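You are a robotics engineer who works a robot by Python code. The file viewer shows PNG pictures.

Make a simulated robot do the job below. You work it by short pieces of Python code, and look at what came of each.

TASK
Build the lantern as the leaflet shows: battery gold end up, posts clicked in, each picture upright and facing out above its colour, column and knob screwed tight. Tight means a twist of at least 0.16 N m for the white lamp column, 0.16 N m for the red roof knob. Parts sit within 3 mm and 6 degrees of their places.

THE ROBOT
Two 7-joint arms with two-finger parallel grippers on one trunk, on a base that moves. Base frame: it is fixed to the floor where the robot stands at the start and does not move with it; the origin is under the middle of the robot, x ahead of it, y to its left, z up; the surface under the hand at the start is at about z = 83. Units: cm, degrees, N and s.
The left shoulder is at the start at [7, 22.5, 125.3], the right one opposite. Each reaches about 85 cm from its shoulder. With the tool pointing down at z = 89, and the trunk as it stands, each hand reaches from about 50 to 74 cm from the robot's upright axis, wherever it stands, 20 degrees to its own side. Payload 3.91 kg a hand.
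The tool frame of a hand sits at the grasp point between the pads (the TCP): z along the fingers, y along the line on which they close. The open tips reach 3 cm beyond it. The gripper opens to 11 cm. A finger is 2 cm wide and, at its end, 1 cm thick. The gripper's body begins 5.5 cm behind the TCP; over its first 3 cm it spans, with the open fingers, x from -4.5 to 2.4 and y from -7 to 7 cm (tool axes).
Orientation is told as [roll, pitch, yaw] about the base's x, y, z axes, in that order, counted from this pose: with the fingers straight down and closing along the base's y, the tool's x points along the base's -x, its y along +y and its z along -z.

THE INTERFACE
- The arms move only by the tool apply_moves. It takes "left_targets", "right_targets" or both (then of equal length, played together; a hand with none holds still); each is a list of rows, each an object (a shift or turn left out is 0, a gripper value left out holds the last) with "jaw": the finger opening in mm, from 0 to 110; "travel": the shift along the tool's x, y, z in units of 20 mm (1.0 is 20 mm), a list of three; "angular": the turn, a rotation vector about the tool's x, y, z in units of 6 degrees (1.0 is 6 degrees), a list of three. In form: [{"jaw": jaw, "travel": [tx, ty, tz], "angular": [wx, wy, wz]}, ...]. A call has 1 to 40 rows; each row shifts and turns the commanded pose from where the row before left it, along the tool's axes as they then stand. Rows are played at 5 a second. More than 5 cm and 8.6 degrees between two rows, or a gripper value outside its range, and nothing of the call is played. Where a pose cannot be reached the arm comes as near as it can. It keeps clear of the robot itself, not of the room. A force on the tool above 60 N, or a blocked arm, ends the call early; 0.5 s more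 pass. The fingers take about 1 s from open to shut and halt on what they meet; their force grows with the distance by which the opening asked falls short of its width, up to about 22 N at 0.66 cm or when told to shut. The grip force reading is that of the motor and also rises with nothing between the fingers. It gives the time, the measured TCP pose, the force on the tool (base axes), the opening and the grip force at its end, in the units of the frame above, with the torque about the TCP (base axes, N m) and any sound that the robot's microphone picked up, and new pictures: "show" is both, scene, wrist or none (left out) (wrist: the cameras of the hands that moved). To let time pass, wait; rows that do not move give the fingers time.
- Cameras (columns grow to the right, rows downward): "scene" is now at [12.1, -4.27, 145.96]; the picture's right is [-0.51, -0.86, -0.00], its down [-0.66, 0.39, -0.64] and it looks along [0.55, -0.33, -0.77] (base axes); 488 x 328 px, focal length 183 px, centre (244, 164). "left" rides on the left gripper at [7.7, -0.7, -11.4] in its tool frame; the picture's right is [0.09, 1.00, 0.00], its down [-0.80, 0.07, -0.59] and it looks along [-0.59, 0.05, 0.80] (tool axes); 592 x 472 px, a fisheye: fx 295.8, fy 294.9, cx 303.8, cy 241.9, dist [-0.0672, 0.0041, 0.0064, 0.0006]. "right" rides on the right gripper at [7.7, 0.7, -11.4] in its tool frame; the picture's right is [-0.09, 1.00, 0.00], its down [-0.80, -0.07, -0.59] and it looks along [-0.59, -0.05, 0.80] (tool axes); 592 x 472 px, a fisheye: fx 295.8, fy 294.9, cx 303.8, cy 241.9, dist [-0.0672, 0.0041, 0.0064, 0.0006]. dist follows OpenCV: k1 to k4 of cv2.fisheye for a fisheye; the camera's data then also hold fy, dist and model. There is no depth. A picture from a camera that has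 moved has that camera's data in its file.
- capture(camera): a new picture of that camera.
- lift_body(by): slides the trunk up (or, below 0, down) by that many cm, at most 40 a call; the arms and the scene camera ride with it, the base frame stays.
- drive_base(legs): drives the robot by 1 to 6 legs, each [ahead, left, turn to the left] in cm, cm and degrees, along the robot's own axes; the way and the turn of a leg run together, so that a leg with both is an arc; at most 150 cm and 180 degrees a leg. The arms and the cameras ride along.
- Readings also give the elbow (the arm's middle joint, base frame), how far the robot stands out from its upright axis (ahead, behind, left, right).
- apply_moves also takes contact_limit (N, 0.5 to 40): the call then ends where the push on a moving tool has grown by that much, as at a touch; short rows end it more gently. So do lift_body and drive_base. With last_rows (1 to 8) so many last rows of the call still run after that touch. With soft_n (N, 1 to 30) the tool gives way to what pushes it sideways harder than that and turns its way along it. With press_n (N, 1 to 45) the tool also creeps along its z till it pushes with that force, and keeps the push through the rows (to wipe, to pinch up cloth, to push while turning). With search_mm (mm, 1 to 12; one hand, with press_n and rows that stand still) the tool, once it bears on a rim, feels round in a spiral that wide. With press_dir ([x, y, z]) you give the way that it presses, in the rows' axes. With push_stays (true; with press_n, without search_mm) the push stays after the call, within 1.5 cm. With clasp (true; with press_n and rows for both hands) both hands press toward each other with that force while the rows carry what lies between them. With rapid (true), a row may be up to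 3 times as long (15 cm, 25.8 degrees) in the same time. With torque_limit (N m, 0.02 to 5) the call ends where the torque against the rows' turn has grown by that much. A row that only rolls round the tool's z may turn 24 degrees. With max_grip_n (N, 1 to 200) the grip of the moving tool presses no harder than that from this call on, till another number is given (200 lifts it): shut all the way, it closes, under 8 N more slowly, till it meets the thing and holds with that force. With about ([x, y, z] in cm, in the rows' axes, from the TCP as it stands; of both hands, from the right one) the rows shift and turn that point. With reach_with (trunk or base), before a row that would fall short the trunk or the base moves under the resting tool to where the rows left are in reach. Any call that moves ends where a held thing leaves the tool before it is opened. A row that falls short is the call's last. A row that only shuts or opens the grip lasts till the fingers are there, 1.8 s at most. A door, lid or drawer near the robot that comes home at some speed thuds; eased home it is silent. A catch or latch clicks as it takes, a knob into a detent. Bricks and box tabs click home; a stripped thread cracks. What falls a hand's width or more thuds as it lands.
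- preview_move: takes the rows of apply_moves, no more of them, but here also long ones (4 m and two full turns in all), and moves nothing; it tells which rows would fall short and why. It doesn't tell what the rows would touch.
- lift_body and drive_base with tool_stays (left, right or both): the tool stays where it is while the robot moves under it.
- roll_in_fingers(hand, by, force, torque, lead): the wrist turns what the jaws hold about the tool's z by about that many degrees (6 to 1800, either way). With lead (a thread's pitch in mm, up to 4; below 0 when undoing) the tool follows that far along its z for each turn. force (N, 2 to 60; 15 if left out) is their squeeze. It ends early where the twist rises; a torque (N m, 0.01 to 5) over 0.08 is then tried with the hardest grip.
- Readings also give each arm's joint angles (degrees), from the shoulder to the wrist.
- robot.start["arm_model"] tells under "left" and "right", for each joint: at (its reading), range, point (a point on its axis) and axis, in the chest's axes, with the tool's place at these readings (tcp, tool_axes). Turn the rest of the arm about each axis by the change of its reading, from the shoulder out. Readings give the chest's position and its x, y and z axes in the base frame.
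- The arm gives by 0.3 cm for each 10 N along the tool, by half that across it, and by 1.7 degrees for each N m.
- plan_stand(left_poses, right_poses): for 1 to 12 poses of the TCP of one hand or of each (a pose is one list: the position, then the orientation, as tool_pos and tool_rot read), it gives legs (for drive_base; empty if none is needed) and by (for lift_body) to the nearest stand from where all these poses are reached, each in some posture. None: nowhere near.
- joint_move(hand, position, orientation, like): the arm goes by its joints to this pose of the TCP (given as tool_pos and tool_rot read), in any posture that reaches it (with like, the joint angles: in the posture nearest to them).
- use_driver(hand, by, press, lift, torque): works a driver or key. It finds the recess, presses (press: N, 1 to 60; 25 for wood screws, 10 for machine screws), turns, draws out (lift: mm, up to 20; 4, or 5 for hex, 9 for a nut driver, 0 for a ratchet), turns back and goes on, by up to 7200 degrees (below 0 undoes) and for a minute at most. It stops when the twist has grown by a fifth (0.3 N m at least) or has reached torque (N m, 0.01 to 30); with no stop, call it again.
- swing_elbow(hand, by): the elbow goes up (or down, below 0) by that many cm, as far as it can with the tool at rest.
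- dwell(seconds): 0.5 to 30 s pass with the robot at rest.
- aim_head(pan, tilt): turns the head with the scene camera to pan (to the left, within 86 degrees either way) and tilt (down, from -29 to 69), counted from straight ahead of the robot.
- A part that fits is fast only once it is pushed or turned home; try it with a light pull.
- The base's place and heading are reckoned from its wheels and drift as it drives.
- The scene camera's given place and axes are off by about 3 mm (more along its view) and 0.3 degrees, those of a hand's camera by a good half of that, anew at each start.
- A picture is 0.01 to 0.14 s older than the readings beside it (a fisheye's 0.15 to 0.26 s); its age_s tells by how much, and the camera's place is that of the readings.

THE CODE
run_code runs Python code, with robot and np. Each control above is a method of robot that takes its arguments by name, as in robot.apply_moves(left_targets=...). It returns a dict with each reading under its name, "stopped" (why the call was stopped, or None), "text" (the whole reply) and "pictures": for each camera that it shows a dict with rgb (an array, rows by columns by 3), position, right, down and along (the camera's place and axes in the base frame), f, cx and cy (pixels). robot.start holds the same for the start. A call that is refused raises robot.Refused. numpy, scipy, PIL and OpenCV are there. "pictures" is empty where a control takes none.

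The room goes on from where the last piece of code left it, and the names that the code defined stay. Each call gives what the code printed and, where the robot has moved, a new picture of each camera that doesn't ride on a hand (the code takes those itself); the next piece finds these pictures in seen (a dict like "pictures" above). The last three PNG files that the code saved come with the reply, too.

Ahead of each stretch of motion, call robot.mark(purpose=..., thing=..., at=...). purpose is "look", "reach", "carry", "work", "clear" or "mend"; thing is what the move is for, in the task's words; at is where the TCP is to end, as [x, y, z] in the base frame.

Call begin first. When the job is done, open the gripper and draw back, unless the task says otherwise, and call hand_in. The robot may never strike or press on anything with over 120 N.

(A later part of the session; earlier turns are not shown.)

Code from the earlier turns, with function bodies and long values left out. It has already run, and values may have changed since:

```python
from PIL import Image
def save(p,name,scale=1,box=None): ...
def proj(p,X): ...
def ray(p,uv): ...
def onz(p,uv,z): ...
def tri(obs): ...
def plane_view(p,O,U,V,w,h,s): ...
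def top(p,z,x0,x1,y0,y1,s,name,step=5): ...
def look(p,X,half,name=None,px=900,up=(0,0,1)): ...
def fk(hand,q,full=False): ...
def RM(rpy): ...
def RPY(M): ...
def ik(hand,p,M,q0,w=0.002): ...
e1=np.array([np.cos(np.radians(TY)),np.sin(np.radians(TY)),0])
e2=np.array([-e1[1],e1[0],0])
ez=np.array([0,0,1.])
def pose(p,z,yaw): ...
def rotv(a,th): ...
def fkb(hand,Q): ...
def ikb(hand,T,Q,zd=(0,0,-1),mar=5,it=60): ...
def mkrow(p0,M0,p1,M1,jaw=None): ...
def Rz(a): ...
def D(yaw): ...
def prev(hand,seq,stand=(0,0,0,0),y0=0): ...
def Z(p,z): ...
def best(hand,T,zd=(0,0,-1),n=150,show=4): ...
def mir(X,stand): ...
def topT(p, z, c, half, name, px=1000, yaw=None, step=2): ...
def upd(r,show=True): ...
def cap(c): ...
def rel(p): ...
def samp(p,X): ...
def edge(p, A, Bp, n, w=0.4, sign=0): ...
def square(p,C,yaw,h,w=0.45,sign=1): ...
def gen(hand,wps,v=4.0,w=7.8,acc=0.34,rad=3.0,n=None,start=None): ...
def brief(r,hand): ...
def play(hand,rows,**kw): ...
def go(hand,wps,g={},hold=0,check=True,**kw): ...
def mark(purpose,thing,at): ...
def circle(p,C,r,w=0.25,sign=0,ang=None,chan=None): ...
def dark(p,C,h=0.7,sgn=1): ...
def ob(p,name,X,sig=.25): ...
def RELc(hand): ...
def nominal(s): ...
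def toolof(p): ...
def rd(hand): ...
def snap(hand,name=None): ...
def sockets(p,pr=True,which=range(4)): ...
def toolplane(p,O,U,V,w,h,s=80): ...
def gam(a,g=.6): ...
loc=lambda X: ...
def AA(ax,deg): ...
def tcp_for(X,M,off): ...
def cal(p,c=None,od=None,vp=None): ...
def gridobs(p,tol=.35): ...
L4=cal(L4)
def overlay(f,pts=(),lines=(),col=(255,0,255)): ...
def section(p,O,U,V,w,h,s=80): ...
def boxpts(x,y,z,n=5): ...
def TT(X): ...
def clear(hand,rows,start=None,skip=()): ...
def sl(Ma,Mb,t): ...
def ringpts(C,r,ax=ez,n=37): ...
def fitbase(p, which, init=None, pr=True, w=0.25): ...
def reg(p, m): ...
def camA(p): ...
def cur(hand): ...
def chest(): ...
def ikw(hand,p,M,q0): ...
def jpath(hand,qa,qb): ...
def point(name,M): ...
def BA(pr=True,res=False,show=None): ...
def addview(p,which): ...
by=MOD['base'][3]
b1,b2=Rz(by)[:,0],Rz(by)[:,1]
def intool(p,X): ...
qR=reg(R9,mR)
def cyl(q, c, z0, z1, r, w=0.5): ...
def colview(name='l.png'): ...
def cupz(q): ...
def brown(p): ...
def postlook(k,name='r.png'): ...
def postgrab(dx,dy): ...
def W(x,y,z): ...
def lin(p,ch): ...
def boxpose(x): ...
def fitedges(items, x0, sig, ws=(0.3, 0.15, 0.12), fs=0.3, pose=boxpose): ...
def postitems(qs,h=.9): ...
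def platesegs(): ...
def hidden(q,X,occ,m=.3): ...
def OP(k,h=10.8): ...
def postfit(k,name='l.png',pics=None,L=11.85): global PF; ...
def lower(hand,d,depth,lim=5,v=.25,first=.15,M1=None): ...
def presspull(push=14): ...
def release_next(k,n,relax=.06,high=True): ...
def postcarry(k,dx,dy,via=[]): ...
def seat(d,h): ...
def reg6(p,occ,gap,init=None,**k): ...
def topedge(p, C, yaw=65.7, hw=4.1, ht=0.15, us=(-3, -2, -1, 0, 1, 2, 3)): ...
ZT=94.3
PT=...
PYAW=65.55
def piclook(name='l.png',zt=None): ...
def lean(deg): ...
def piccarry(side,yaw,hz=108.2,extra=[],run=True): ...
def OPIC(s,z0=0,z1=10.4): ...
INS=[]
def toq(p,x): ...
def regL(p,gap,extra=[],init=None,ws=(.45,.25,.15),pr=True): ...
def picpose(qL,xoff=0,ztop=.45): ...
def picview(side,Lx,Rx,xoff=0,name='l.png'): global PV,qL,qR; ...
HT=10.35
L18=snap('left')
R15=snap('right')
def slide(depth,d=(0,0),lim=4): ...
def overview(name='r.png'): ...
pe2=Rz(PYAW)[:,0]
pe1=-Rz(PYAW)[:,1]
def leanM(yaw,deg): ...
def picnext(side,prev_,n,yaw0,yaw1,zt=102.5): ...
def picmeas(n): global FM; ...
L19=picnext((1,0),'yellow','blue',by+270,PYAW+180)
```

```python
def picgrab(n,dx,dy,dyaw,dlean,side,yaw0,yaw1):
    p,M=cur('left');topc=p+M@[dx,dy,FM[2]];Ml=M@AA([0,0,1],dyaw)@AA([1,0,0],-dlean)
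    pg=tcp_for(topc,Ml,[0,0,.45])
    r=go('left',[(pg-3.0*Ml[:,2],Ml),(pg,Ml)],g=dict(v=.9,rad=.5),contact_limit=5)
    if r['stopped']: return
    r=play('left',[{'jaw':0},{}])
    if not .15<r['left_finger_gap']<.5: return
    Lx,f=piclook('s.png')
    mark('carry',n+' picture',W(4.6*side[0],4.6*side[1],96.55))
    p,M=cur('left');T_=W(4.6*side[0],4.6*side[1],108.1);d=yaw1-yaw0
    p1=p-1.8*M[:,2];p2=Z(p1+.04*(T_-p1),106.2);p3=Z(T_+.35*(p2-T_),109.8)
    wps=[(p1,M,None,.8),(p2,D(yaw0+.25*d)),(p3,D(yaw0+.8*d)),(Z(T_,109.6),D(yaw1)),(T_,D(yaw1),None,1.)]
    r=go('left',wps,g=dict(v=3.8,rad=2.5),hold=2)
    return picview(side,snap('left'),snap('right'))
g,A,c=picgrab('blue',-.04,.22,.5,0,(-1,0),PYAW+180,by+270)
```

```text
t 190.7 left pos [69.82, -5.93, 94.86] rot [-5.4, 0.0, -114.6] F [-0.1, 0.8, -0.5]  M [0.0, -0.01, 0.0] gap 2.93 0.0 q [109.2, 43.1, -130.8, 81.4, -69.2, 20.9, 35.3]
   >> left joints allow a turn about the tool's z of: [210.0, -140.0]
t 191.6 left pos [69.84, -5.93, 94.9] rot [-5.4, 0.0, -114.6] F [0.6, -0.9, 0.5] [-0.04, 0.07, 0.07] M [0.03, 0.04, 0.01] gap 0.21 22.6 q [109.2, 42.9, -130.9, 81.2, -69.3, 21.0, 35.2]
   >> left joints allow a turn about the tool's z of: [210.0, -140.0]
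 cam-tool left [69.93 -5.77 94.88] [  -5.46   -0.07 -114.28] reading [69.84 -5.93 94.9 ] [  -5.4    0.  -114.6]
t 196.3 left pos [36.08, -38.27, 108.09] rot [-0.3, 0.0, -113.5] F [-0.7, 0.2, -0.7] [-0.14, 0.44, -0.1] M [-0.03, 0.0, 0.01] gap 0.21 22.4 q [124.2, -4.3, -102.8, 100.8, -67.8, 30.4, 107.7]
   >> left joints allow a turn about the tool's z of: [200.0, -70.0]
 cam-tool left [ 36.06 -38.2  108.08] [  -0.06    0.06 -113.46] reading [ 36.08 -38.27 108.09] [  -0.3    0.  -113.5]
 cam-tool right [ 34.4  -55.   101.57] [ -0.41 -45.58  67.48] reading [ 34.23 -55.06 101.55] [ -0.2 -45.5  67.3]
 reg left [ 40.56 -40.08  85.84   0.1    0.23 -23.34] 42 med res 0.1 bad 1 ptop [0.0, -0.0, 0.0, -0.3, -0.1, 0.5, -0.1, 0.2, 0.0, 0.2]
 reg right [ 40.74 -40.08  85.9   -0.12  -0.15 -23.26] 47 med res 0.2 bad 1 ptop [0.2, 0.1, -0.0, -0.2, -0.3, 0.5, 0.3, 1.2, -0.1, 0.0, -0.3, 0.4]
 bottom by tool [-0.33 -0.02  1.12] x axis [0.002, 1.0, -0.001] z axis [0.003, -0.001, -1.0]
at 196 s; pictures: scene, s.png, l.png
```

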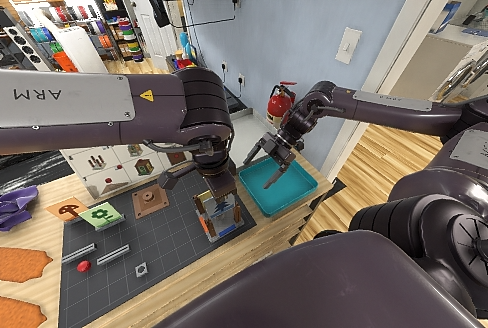

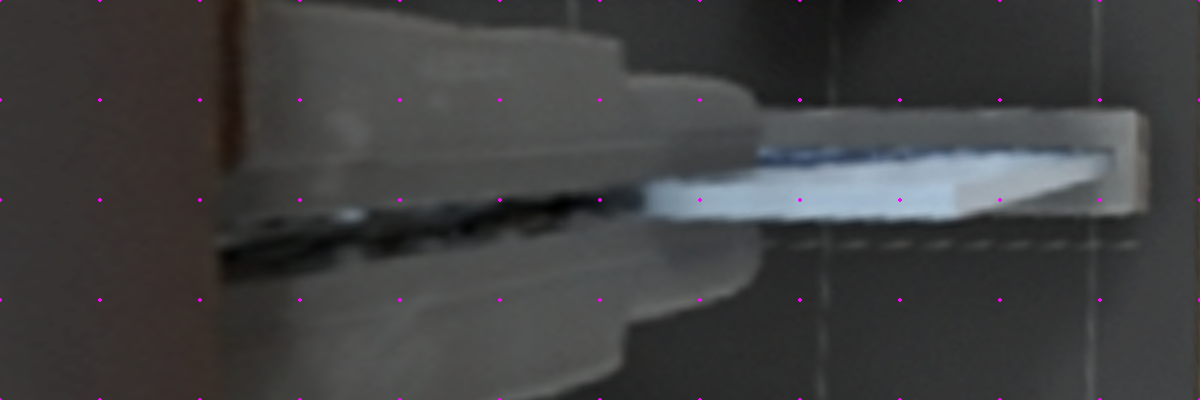

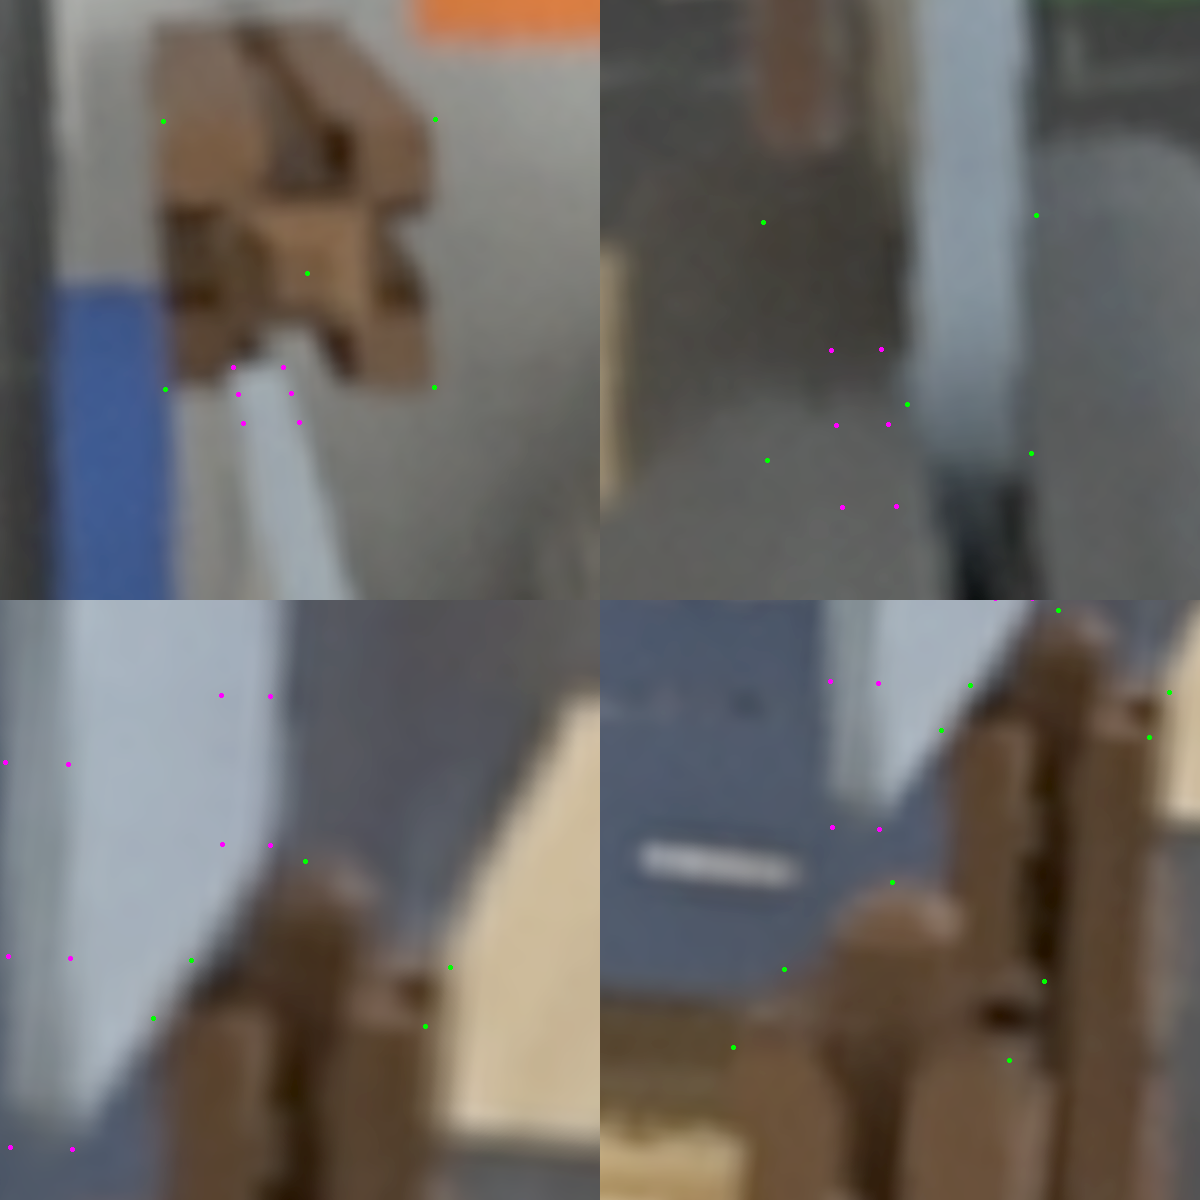

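```python
def insert(d,h,dyaw=0):
    p,M=cur('left');dw=d[0]*b1+d[1]*b2;M=Rz(dyaw)@M;dep=h+HT+.35
    wps=[(p+dw-.35*ez,M,None,.2),(p+dw-(h+1.2)*ez,M,None,.38),(p+dw-(dep-.9)*ez,M),(p+dw-dep*ez,M,None,.28)]
    r=go('left',wps,g=dict(v=.5,rad=.1,acc=.5),contact_limit=3.5,check=False)
    print(' sank',p[2]-r['left_tool_pos'][2],'of',h+HT);return r
r=insert((.33,.01),1.15)
R18=overview()
```

```text
t 202.8 left pos [36.51, -38.3, 96.57] rot [-0.3, 0.0, -113.5] F [0.0, 0.3, -1.1]  M [0.04, 0.0, -0.02] gap 0.21 22.1 q [111.8, -9.1, -113.3, 98.7, -60.4, 17.3, 108.3]
   >> left joints allow a turn about the tool's z of: [100.0, -70.0]
   >> stopped in row 30 (left hand): the force on the tool changed by as much as was asked; the commanded pose now lies on the row's line, as far along as the tool got
 sank 11.515375588109833 of 11.5
 cam-tool right [ 34.42 -54.99 101.56] [ -0.38 -45.56  67.46] reading [ 34.25 -55.05 101.55] [ -0.2 -45.5  67.3]
at 203 s; pictures: scene, r.png
```

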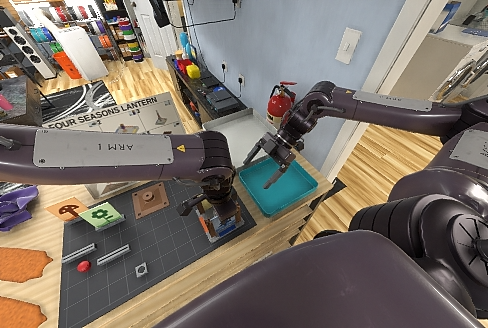

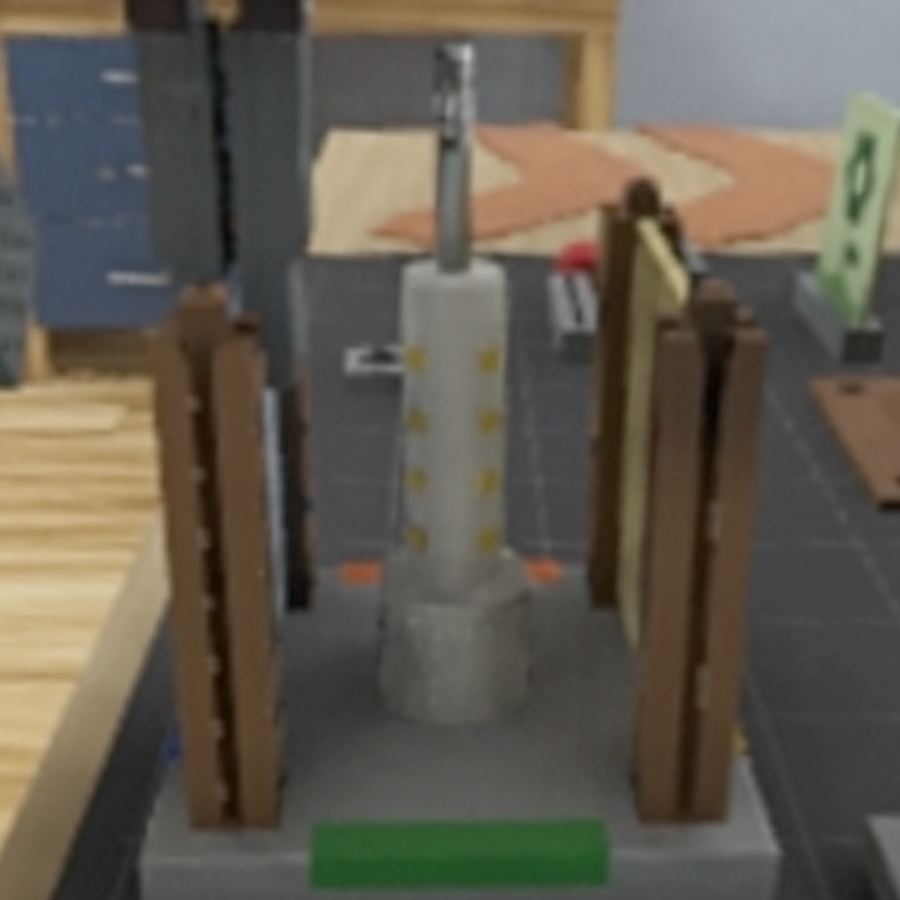

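```python
p,M=cur('left')
def pv(hand,poses):
    p,M=cur(hand);rows=[]
    for a,b in poses: rows.append(mkrow(p,M,a,b));p,M=a,b
    return robot.preview_move(**{hand+'_targets':rows})['text']
for ln in (5.4,0,-3):
    Ml=leanM(PYAW+180,ln);top_=PT['orange']+pe1*9.9*np.radians(ln-5.4)
    T_=tcp_for(top_,Ml,[0,0,4.8]);G_=tcp_for(top_,Ml,[0,0,.45])
    print(ln,pv('left',[(Z(p,105),M),(Z(p+.8*(T_-p),102),Ml),(T_,Ml),(G_,Ml),(G_+.5*pe1,Ml),(Z(G_-2*e1-2*e2,106),D(PYAW+160)),(W(0,4.6,109),D(by+180)),(W(0,4.6,96.5),D(by+180))]))
```

```text
5.4 left hand would fall short: row 3, 4, 5, 6 (row 3: joint 3 at its end (1 is at the shoulder); short by 3.7 cm and 0.0 degrees; another posture of the arm reaches the last pose; with reach_with the robot looks for a place from which the rows are in reach)
0 every row is in reach
-3 every row is in reach
at 203 s; pictures: scene
```

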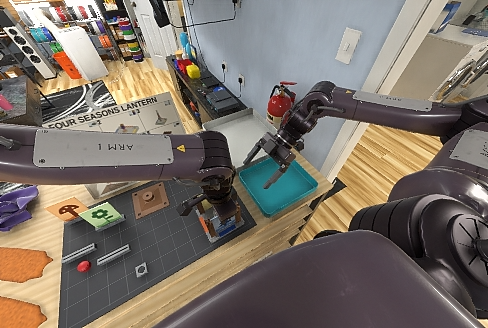

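```python
hy=PT['yellow']-.9*pe1
a=section(L19,Z(hy,84.9)+6*pe2+2*pe1,-pe2,-pe1,12,4,90)
b=look(R18,Z(hy,84.5)-4*pe2,2.5,None,540);c_=look(cal(L4),Z(hy,85)-4*pe2,2.5,None,540)
Image.fromarray(np.vstack([a.im,gam(np.hstack([b.im,c_.im]))])).save('l.png')
```

```text
at 203 s; pictures: l.png
```

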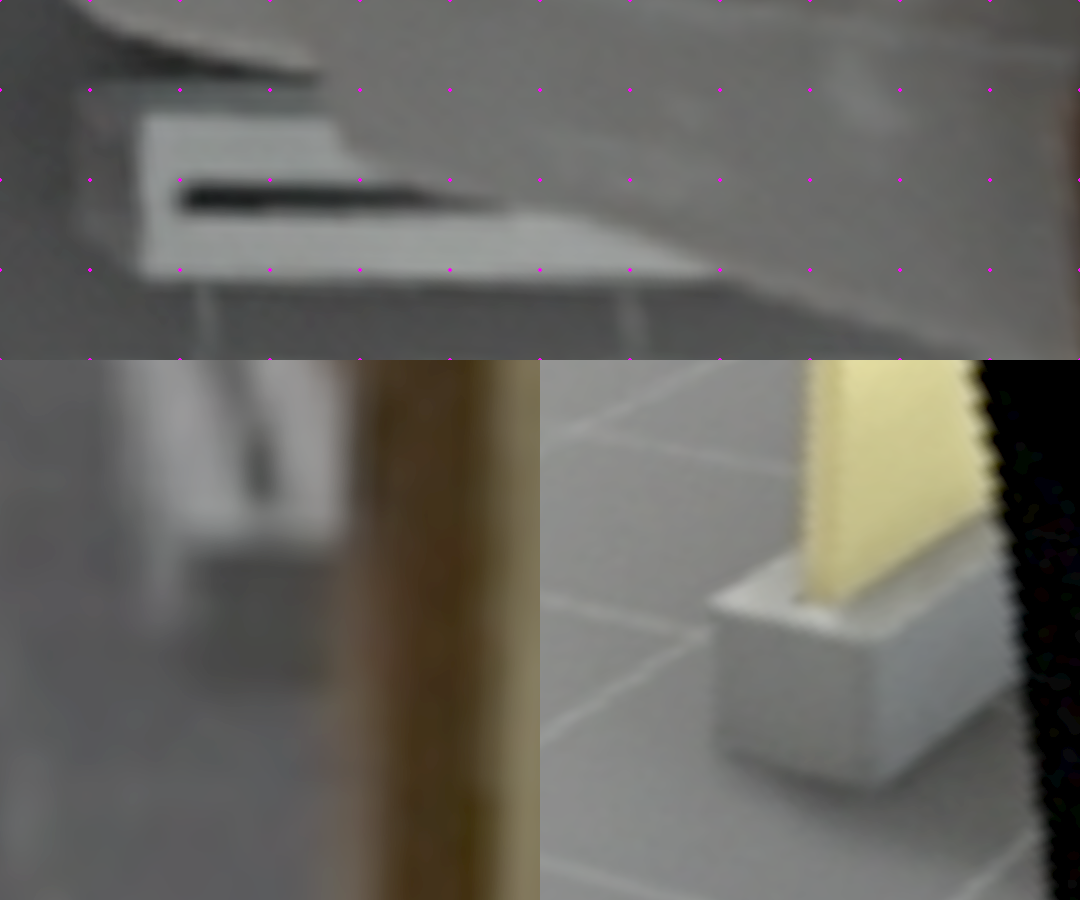

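```python
p,M=cur('left');mark('clear','blue picture',p+8*ez)
r=play('left',[{'jaw':20}]);INS.append((-1,0))
Ml=D(PYAW+180);top_=PT['orange']-.9*pe1;T_=tcp_for(top_,Ml,[0,0,4.8])
mark('reach','orange picture',tcp_for(top_,Ml,[0,0,.45]))
wps=[(p+3.2*ez,M,20,1.5),(Z(p,105.3),M,20,2.5),(Z(p+.25*(T_-p),105.3),M,24),(Z(p+.85*(T_-p),101.5),Ml,40),(T_,Ml,40,2.5)]
r=go('left',wps,g=dict(v=3.8,rad=1.2),hold=2)
L20=picmeas('orange');save(L20,'r.png',2)
```

```text
t 203.6 left pos [36.53, -38.32, 96.54] rot [-0.3, 0.1, -113.5] F [-0.1, -0.4, -0.3] [-0.02, 0.15, -0.08] M [0.02, 0.01, 0.02] gap 2.01 0.0 q [111.8, -9.1, -113.4, 98.6, -60.4, 17.4, 108.2]
   >> left joints allow a turn about the tool's z of: [100.0, -70.0]
t 209.2 left pos [81.5, -10.92, 99.18] rot [0.4, -0.2, -114.2] F [-0.5, -0.2, 0.6] [-0.03, -0.36, 0.03] M [0.03, 0.05, 0.01] gap 3.93 0.1 q [103.4, 20.3, -137.8, 41.1, -68.0, 40.2, 23.4]
   >> left joints allow a turn about the tool's z of: [200.0, -160.0]
 cam-tool left [ 81.49 -10.94  99.24] [   0.31   -0.36 -114.12] reading [ 81.5  -10.92  99.18] [   0.4   -0.2 -114.2]
at 209 s; pictures: scene, l.png, r.png
```

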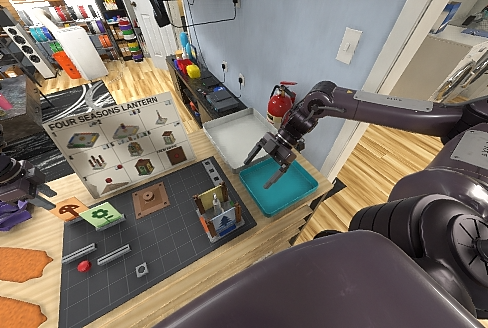

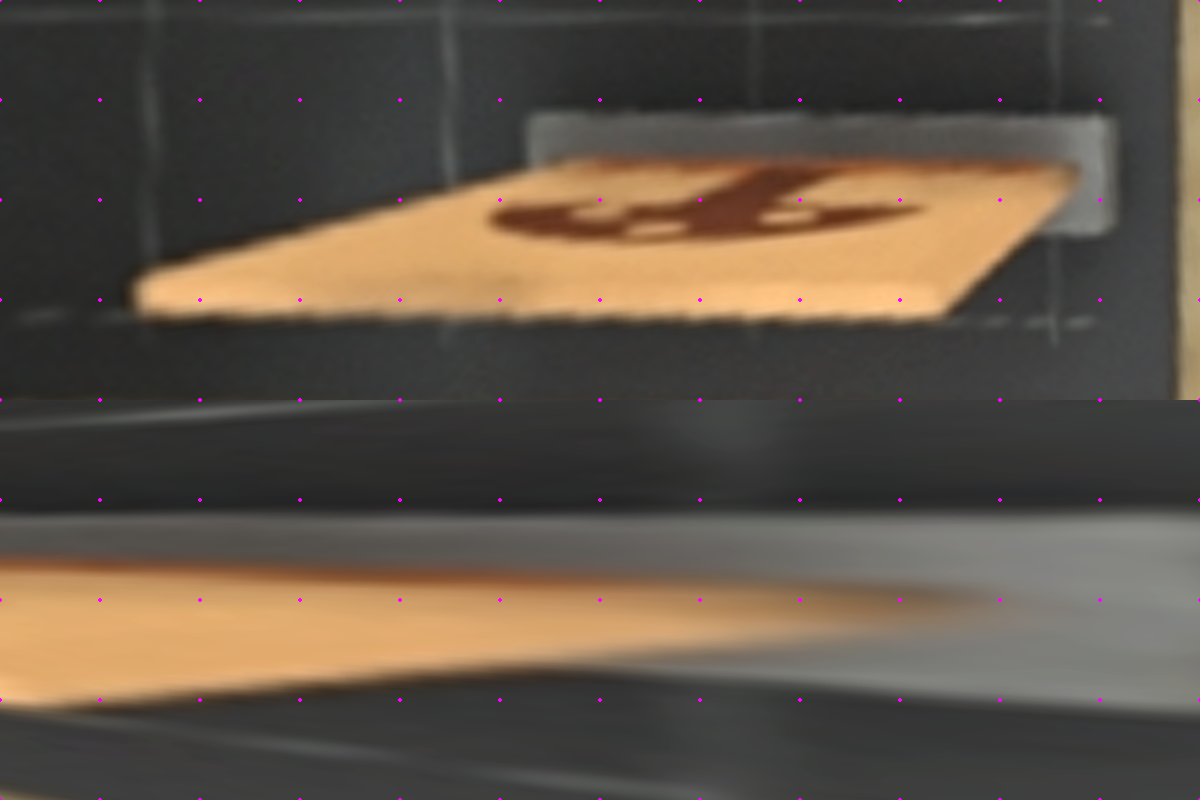

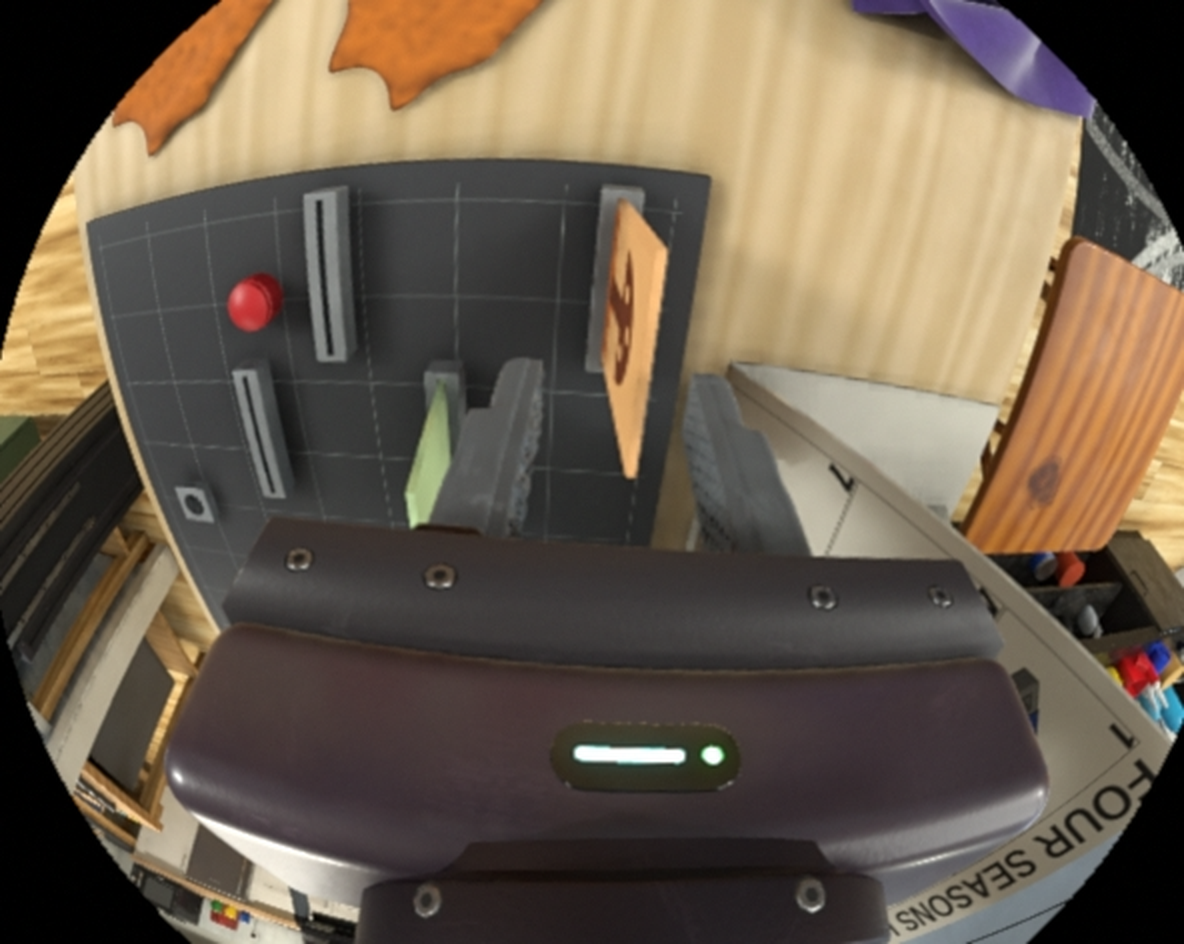

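```python
g,A,c=picgrab('orange',-.09,.12,.2,0,(0,1),PYAW+180,by+180)
```

```text
t 211.6 left pos [81.78, -11.3, 94.8] rot [0.4, -0.2, -114.8] F [1.1, 0.0, -0.1]  M [0.02, 0.01, 0.01] gap 3.93 0.0 q [96.2, 18.8, -134.4, 35.2, -66.9, 37.4, 21.3]
   >> left joints allow a turn about the tool's z of: [200.0, -170.0]
t 212.7 left pos [81.75, -11.2, 94.56] rot [0.1, -0.1, -114.7] F [-0.7, -0.6, 0.3] [-0.17, 0.25, -0.07] M [0.05, 0.05, -0.01] gap 0.27 21.9 q [96.1, 18.7, -134.5, 35.1, -66.9, 37.5, 21.3]
   >> left joints allow a turn about the tool's z of: [200.0, -170.0]
 cam-tool left [ 81.77 -11.15  94.81] [   0.19   -0.16 -114.59] reading [ 81.75 -11.2   94.56] [   0.1   -0.1 -114.7]
t 218.1 left pos [42.51, -35.88, 108.12] rot [-0.1, 0.3, 157.0] F [-0.4, 0.0, -1.0] [-0.15, -0.09, -0.32] M [0.0, 0.0, 0.0] gap 0.27 22.0 q [124.3, 3.1, -107.9, 100.8, -67.7, 30.3, 9.3]
   >> left joints allow a turn about the tool's z of: [210.0, -170.0]
 cam-tool left [ 42.5  -35.92 108.14] [ -0.08   0.13 156.99] reading [ 42.51 -35.88 108.12] [ -0.1   0.3 157. ]
 cam-tool right [ 34.42 -54.99 101.56] [ -0.39 -45.57  67.46] reading [ 34.33 -55.02 101.56] [ -0.29 -45.53  67.38]
 reg left [ 40.82 -39.97  85.84   0.25  -0.13 -23.3 ] 48 med res 0.1 bad 1 ptop [0.0, -0.1, -0.1, 0.2, 0.1, -0.3, -0.2, 0.1, 0.1, 0.1, 0.1, -0.0, 0.1]
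 reg right [ 40.8  -40.02  85.87  -0.02  -0.15 -23.42] 49 med res 0.2 bad 0 ptop [0.2, 0.1, -0.0, -0.2, -0.0, 0.6, 0.2, 0.1, -0.0, 0.1, 0.3, -0.2, 0.1, 0.3]
 bottom by tool [-0.01 -0.15  1.18] x axis [1.0, 0.005, -0.0] z axis [-0.0, -0.003, -1.0]
at 218 s; pictures: scene, s.png, l.png
```

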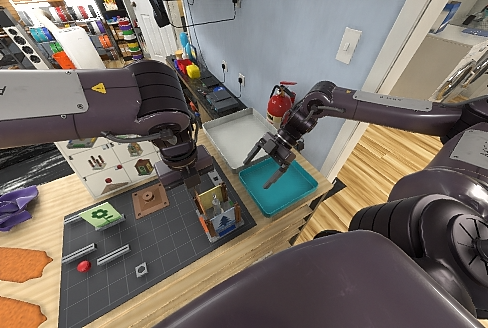

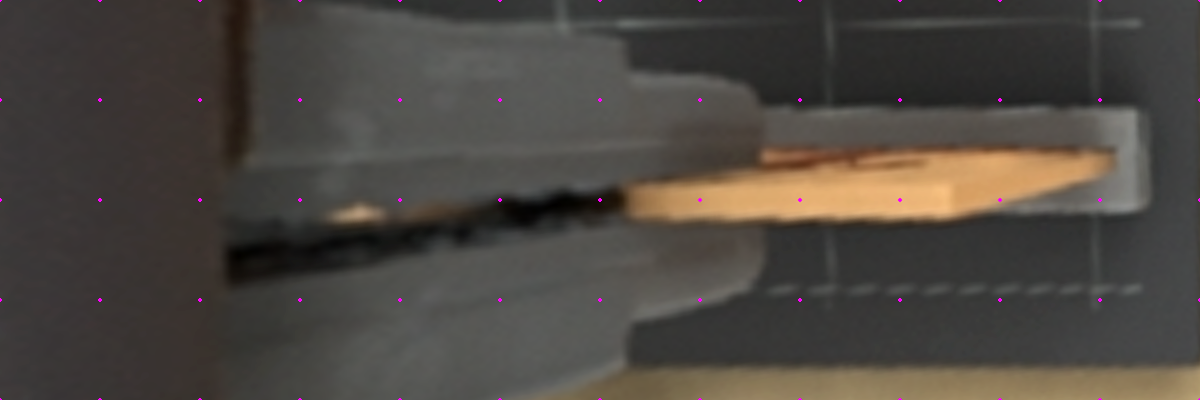

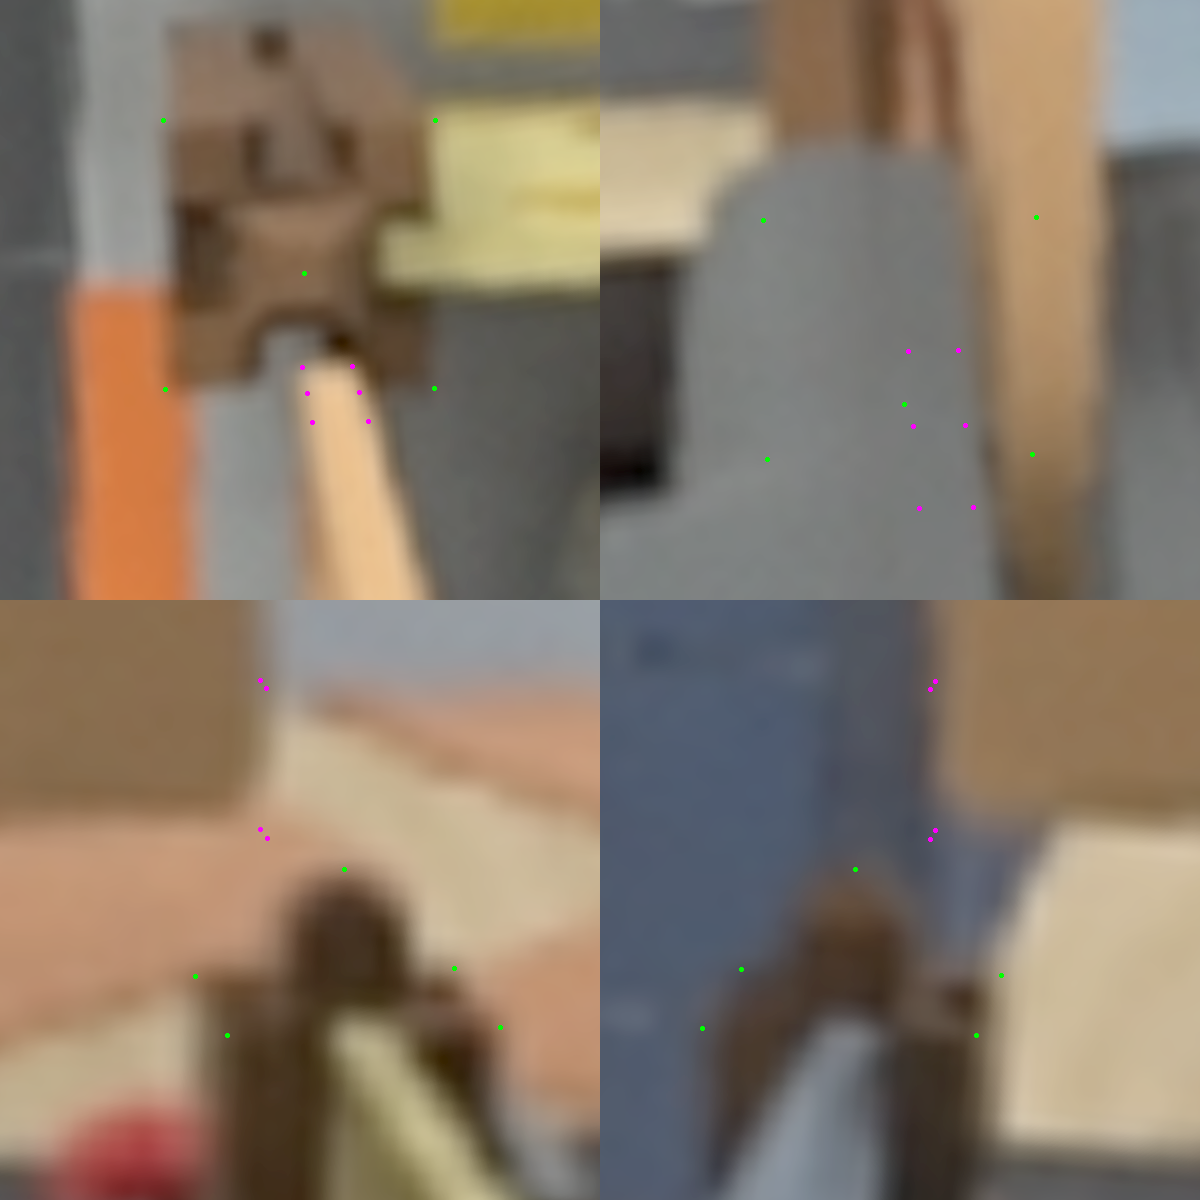

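```python
z0=cur('left')[0][2]
r=insert((-.02,.17),1.25,-.3)
if z0-r['left_tool_pos'][2]>11.3:
    L21=picnext((0,1),'orange','green',by+180,PYAW)
R19=overview()
```

```text
t 224.4 left pos [42.52, -35.95, 96.44] rot [-0.1, 0.2, 157.0] F [-0.1, 1.0, -0.5]  M [0.07, 0.07, 0.02] gap 0.27 21.5 q [111.8, -0.9, -117.0, 99.2, -59.8, 17.1, 10.5]
   >> left joints allow a turn about the tool's z of: [150.0, -170.0]
   >> stopped in row 29 (left hand): the force on the tool changed by as much as was asked; the commanded pose now lies on the row's line, as far along as the tool got
 sank 11.690877056093669 of 11.6
t 225.2 left pos [42.46, -35.79, 96.56] rot [-0.2, 0.0, 156.5] F [0.5, -0.5, -0.6] [0.32, -0.49, -0.2] M [-0.01, 0.01, 0.0] gap 2.01 0.0 q [111.9, -0.9, -117.1, 99.4, -59.7, 17.2, 10.0]
   >> left joints allow a turn about the tool's z of: [150.0, -170.0]
t 229.7 left pos [71.68, -16.91, 98.72] rot [5.5, 0.0, 66.0] F [-1.0, -0.4, -0.2] [0.27, 0.22, 0.09] M [0.0, -0.02, 0.03] gap 2.94 0.1 q [110.0, 22.7, -132.9, 67.0, -68.6, 33.9, -138.1]
   >> left joints allow a turn about the tool's z of: [40.0, -320.0]
 cam-tool left [ 71.68 -17.01  98.86] [ 5.43  0.08 66.  ] reading [ 71.68 -16.91  98.72] [ 5.5  0.  66. ]
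 cam-tool right [ 34.42 -54.99 101.55] [ -0.39 -45.57  67.46] reading [ 34.25 -55.05 101.55] [ -0.2 -45.5  67.3]
at 230 s; pictures: scene, l.png, r.png
```

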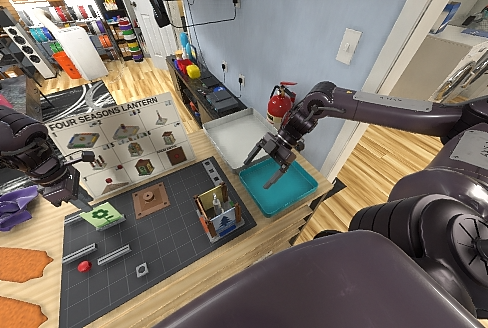

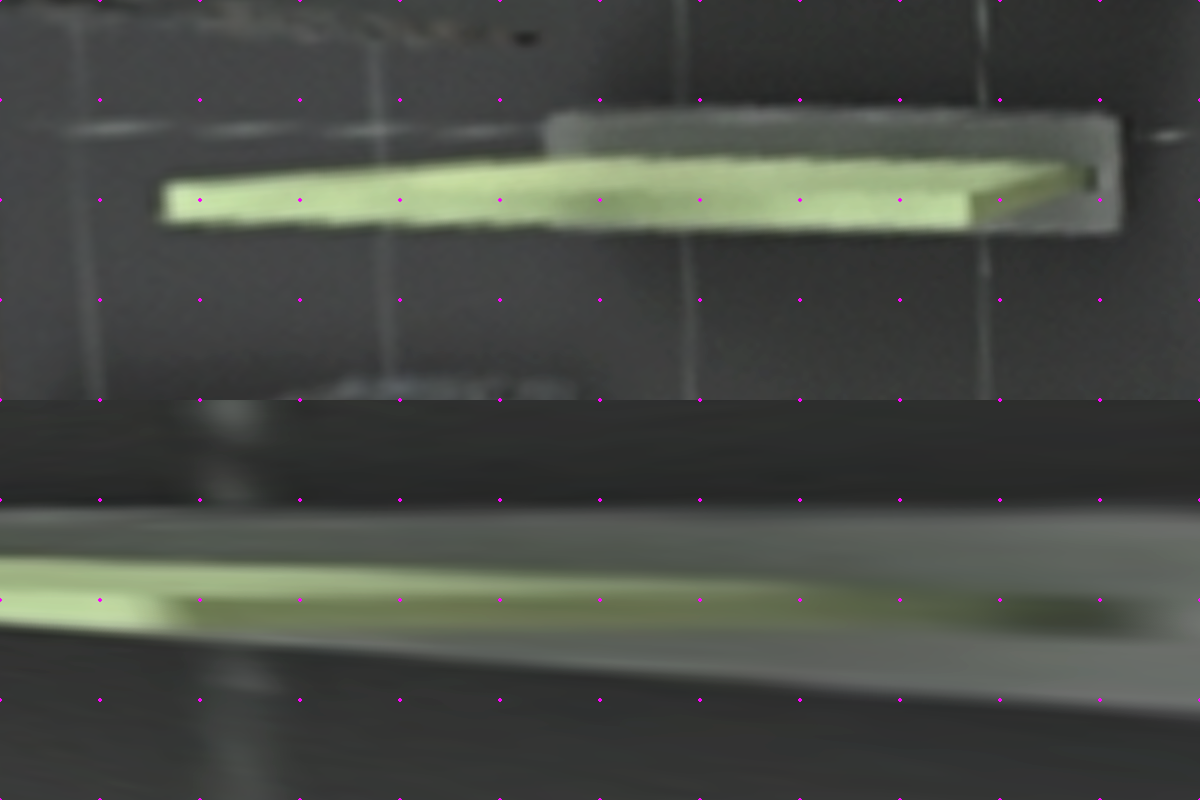

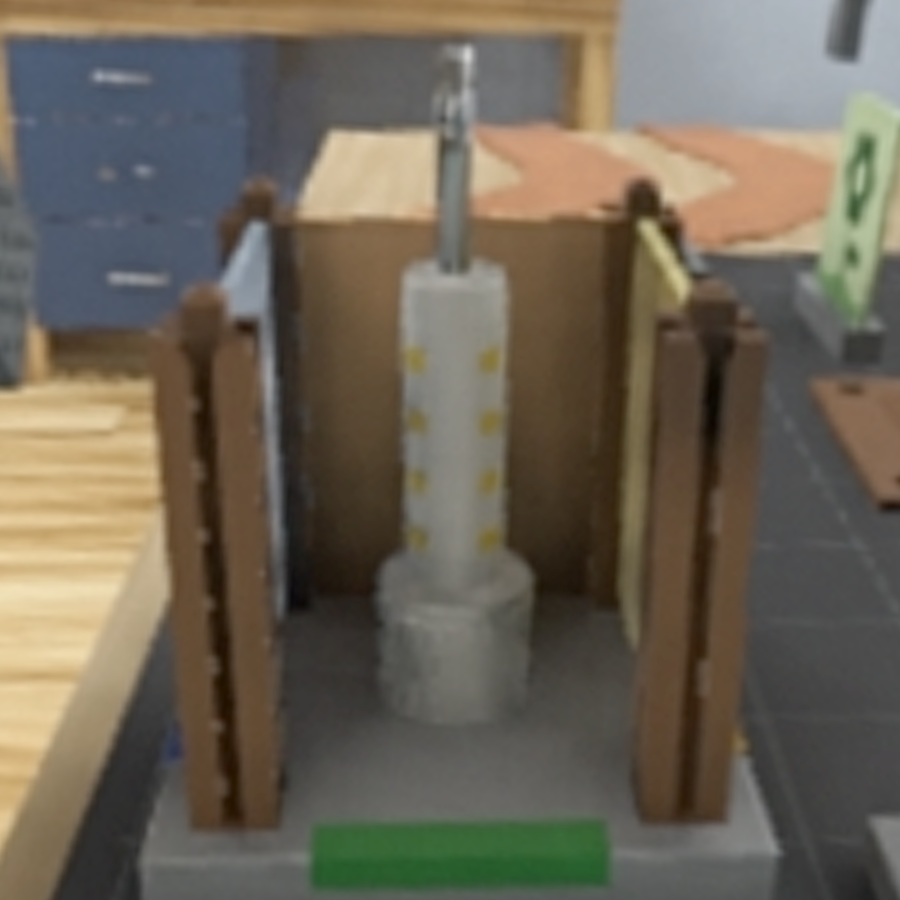

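```python
p,M=cur('left');topc=p+M@[.17,.1,FM[2]];Ml=M@AA([0,0,1],.5);pg=tcp_for(topc,Ml,[0,0,.45])
T_=W(0,-4.6,108.1)
def gw(p,M):
    p1=p-1.8*M[:,2]
    return [(p1,M,None,.8),(Z(p1+.1*(T_-p1),106),D(PYAW+22)),(W(5,6,113.2),D(by+170)),(Z(T_,113.2),D(by+180)),(T_,D(by+180),None,1.5)]
t=pv('left',[(pg,Ml)]+[w[:2] for w in gw(pg,Ml)]+[(Z(T_-.4*b2,108),D(by+180)),(Z(T_-.4*b2,96.3),D(by+180))]);print(t)
if 'every' in t:
    r=go('left',[(pg-3.0*Ml[:,2],Ml),(pg,Ml)],g=dict(v=.9,rad=.5),contact_limit=5)
    assert not r['stopped']
    r=play('left',[{'jaw':0},{}]);assert .15<r['left_finger_gap']<.5
    Lx,f=piclook('s.png');mark('carry','green picture',Z(T_,96.55))
    r=go('left',gw(*cur('left')),g=dict(v=3.8,rad=2.5),hold=2)
    g,A,c=picview((0,-1),snap('left'),snap('right'))
```

```text
every row is in reach
t 231.9 left pos [71.24, -16.9, 94.71] rot [5.2, 0.2, 65.1] F [-0.3, -0.5, 0.4]  M [0.0, -0.01, -0.01] gap 2.94 0.1 q [104.7, 23.7, -130.6, 66.9, -66.5, 29.1, -138.3]
   >> left joints allow a turn about the tool's z of: [40.0, -320.0]
t 233.0 left pos [71.13, -16.82, 94.65] rot [5.2, 0.2, 65.2] F [1.1, -0.5, 0.1] [0.4, -0.04, 0.02] M [-0.02, -0.07, 0.05] gap 0.24 21.7 q [104.8, 23.8, -130.4, 67.2, -66.5, 28.8, -137.9]
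   >> left joints allow a turn about the tool's z of: [40.0, -320.0]
 cam-tool left [ 71.2  -17.15  94.75] [ 5.04  0.06 65.24] reading [ 71.13 -16.82  94.65] [ 5.2  0.2 65.2]
t 238.5 left pos [38.95, -44.23, 108.25] rot [0.1, -0.2, 156.6] F [0.0, 0.2, 0.3] [-0.2, -0.03, -0.44] M [-0.03, 0.01, 0.04] gap 0.24 22.1 q [123.5, -13.9, -107.6, 82.1, -67.8, 35.5, 8.7]
   >> left joints allow a turn about the tool's z of: [40.0, -170.0]
 cam-tool left [ 39.08 -44.31 108.3 ] [  0.14  -0.24 156.68] reading [ 38.95 -44.23 108.25] [  0.1  -0.2 156.6]
 cam-tool right [ 34.41 -55.   101.56] [ -0.4  -45.57  67.46] reading [ 34.25 -55.06 101.55] [ -0.2 -45.5  67.3]
 reg left [ 40.89 -40.04  85.85   0.16  -0.06 -23.48] 25 med res 0.1 bad 2 ptop [-0.0, 0.0, -0.4, 0.0, -0.1, -0.9, 0.1, 0.0, 0.1, 0.0]
 reg right [ 40.79 -39.96  85.84   0.09  -0.06 -23.27] 31 med res 0.1 bad 0 ptop [0.6, 0.6, 0.4, -0.2, 0.0, 0.6]
 bottom by tool [ 0.02 -0.03  1.37] x axis [1.0, 0.003, -0.005] z axis [-0.005, -0.005, -1.0]
at 239 s; pictures: scene, s.png, l.png
```

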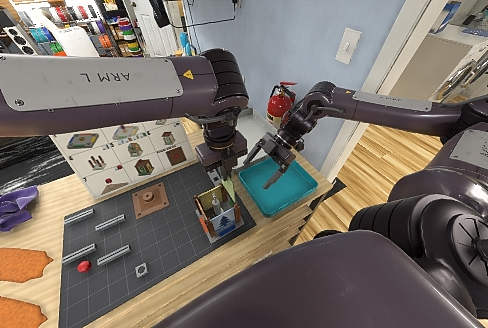

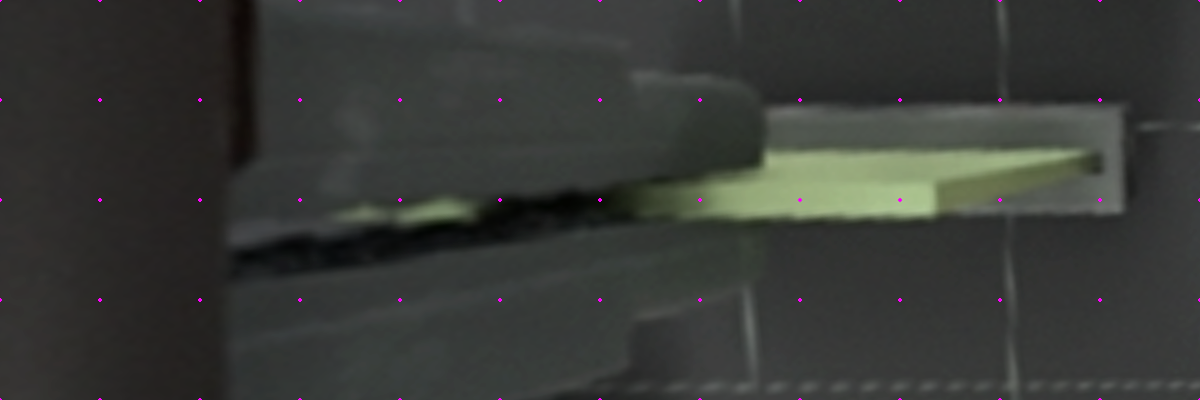

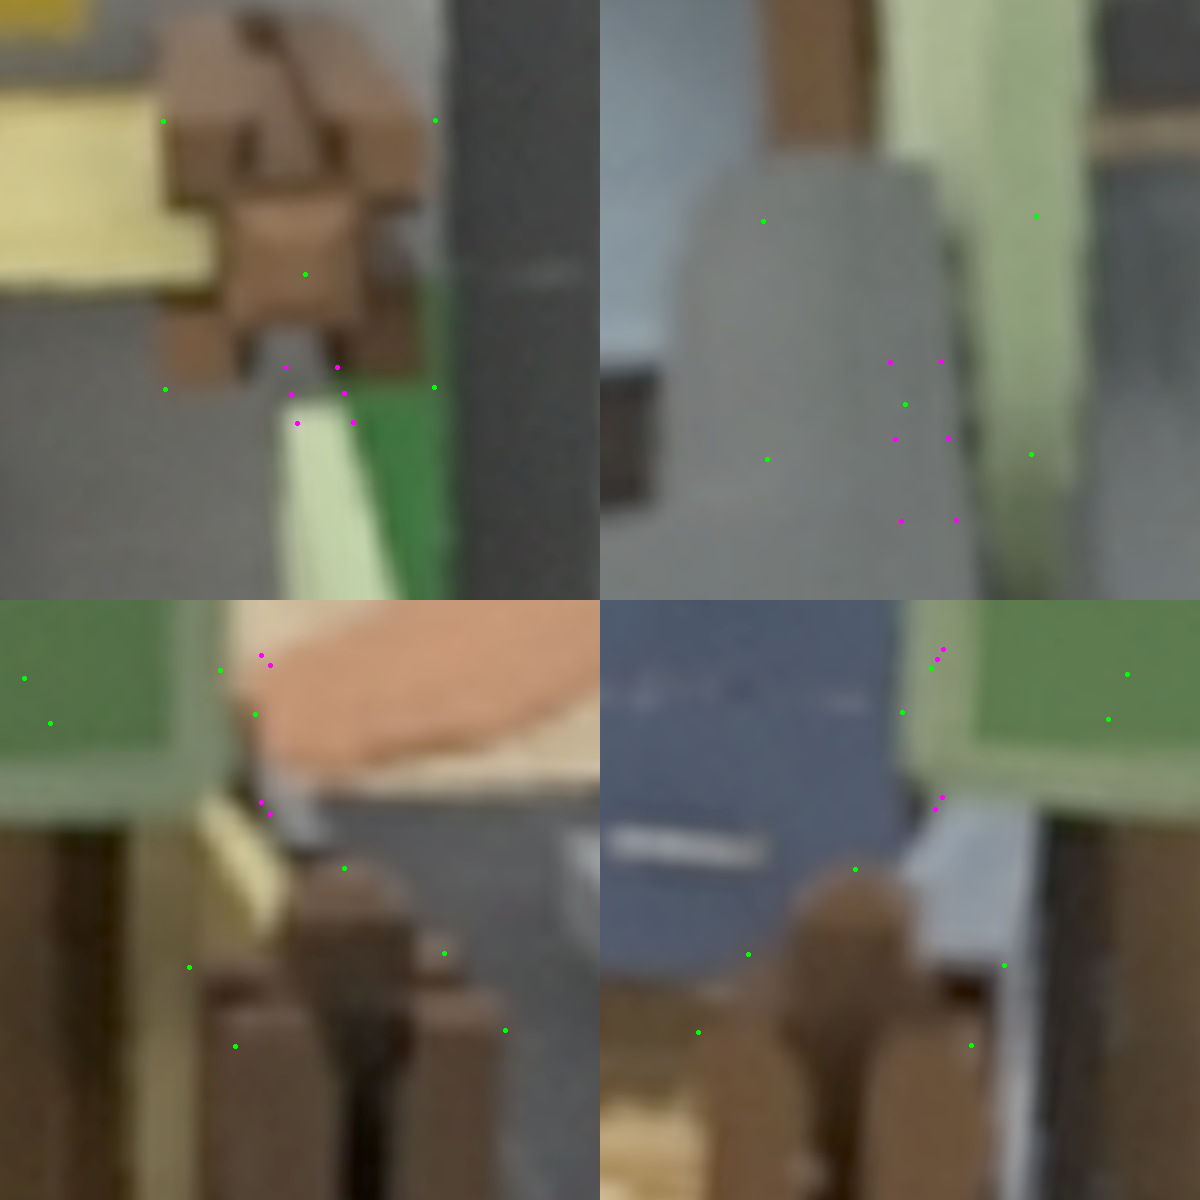

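```python
for z in (12.2,13.2,14.2,15.2,16.2,17.2):
    print(z,[round(s*edge(lin(qR,(-1,1,0)),np.array([s*4.05-.2,-4.65,z]),np.array([s*4.05-.2,-4.65,z+.9]),np.array([s,0,0.]),.4,-1)[0]-.2,2) for s in(-1,1)])
f=section(qR,np.array([-7,-4.75,21.]),np.array([1.,0,0]),-ez,14,14,70);Image.fromarray(f.im).save('r.png')
```

```text
12.2 [np.float64(0.13), np.float64(-0.18)]
13.2 [np.float64(0.13), np.float64(-0.2)]
14.2 [np.float64(-0.13), np.float64(-0.17)]
15.2 [np.float64(-0.18), np.float64(-0.17)]
16.2 [np.float64(-0.18), np.float64(-0.21)]
17.2 [np.float64(0.18), np.float64(-0.16)]
at 239 s; pictures: r.png
```

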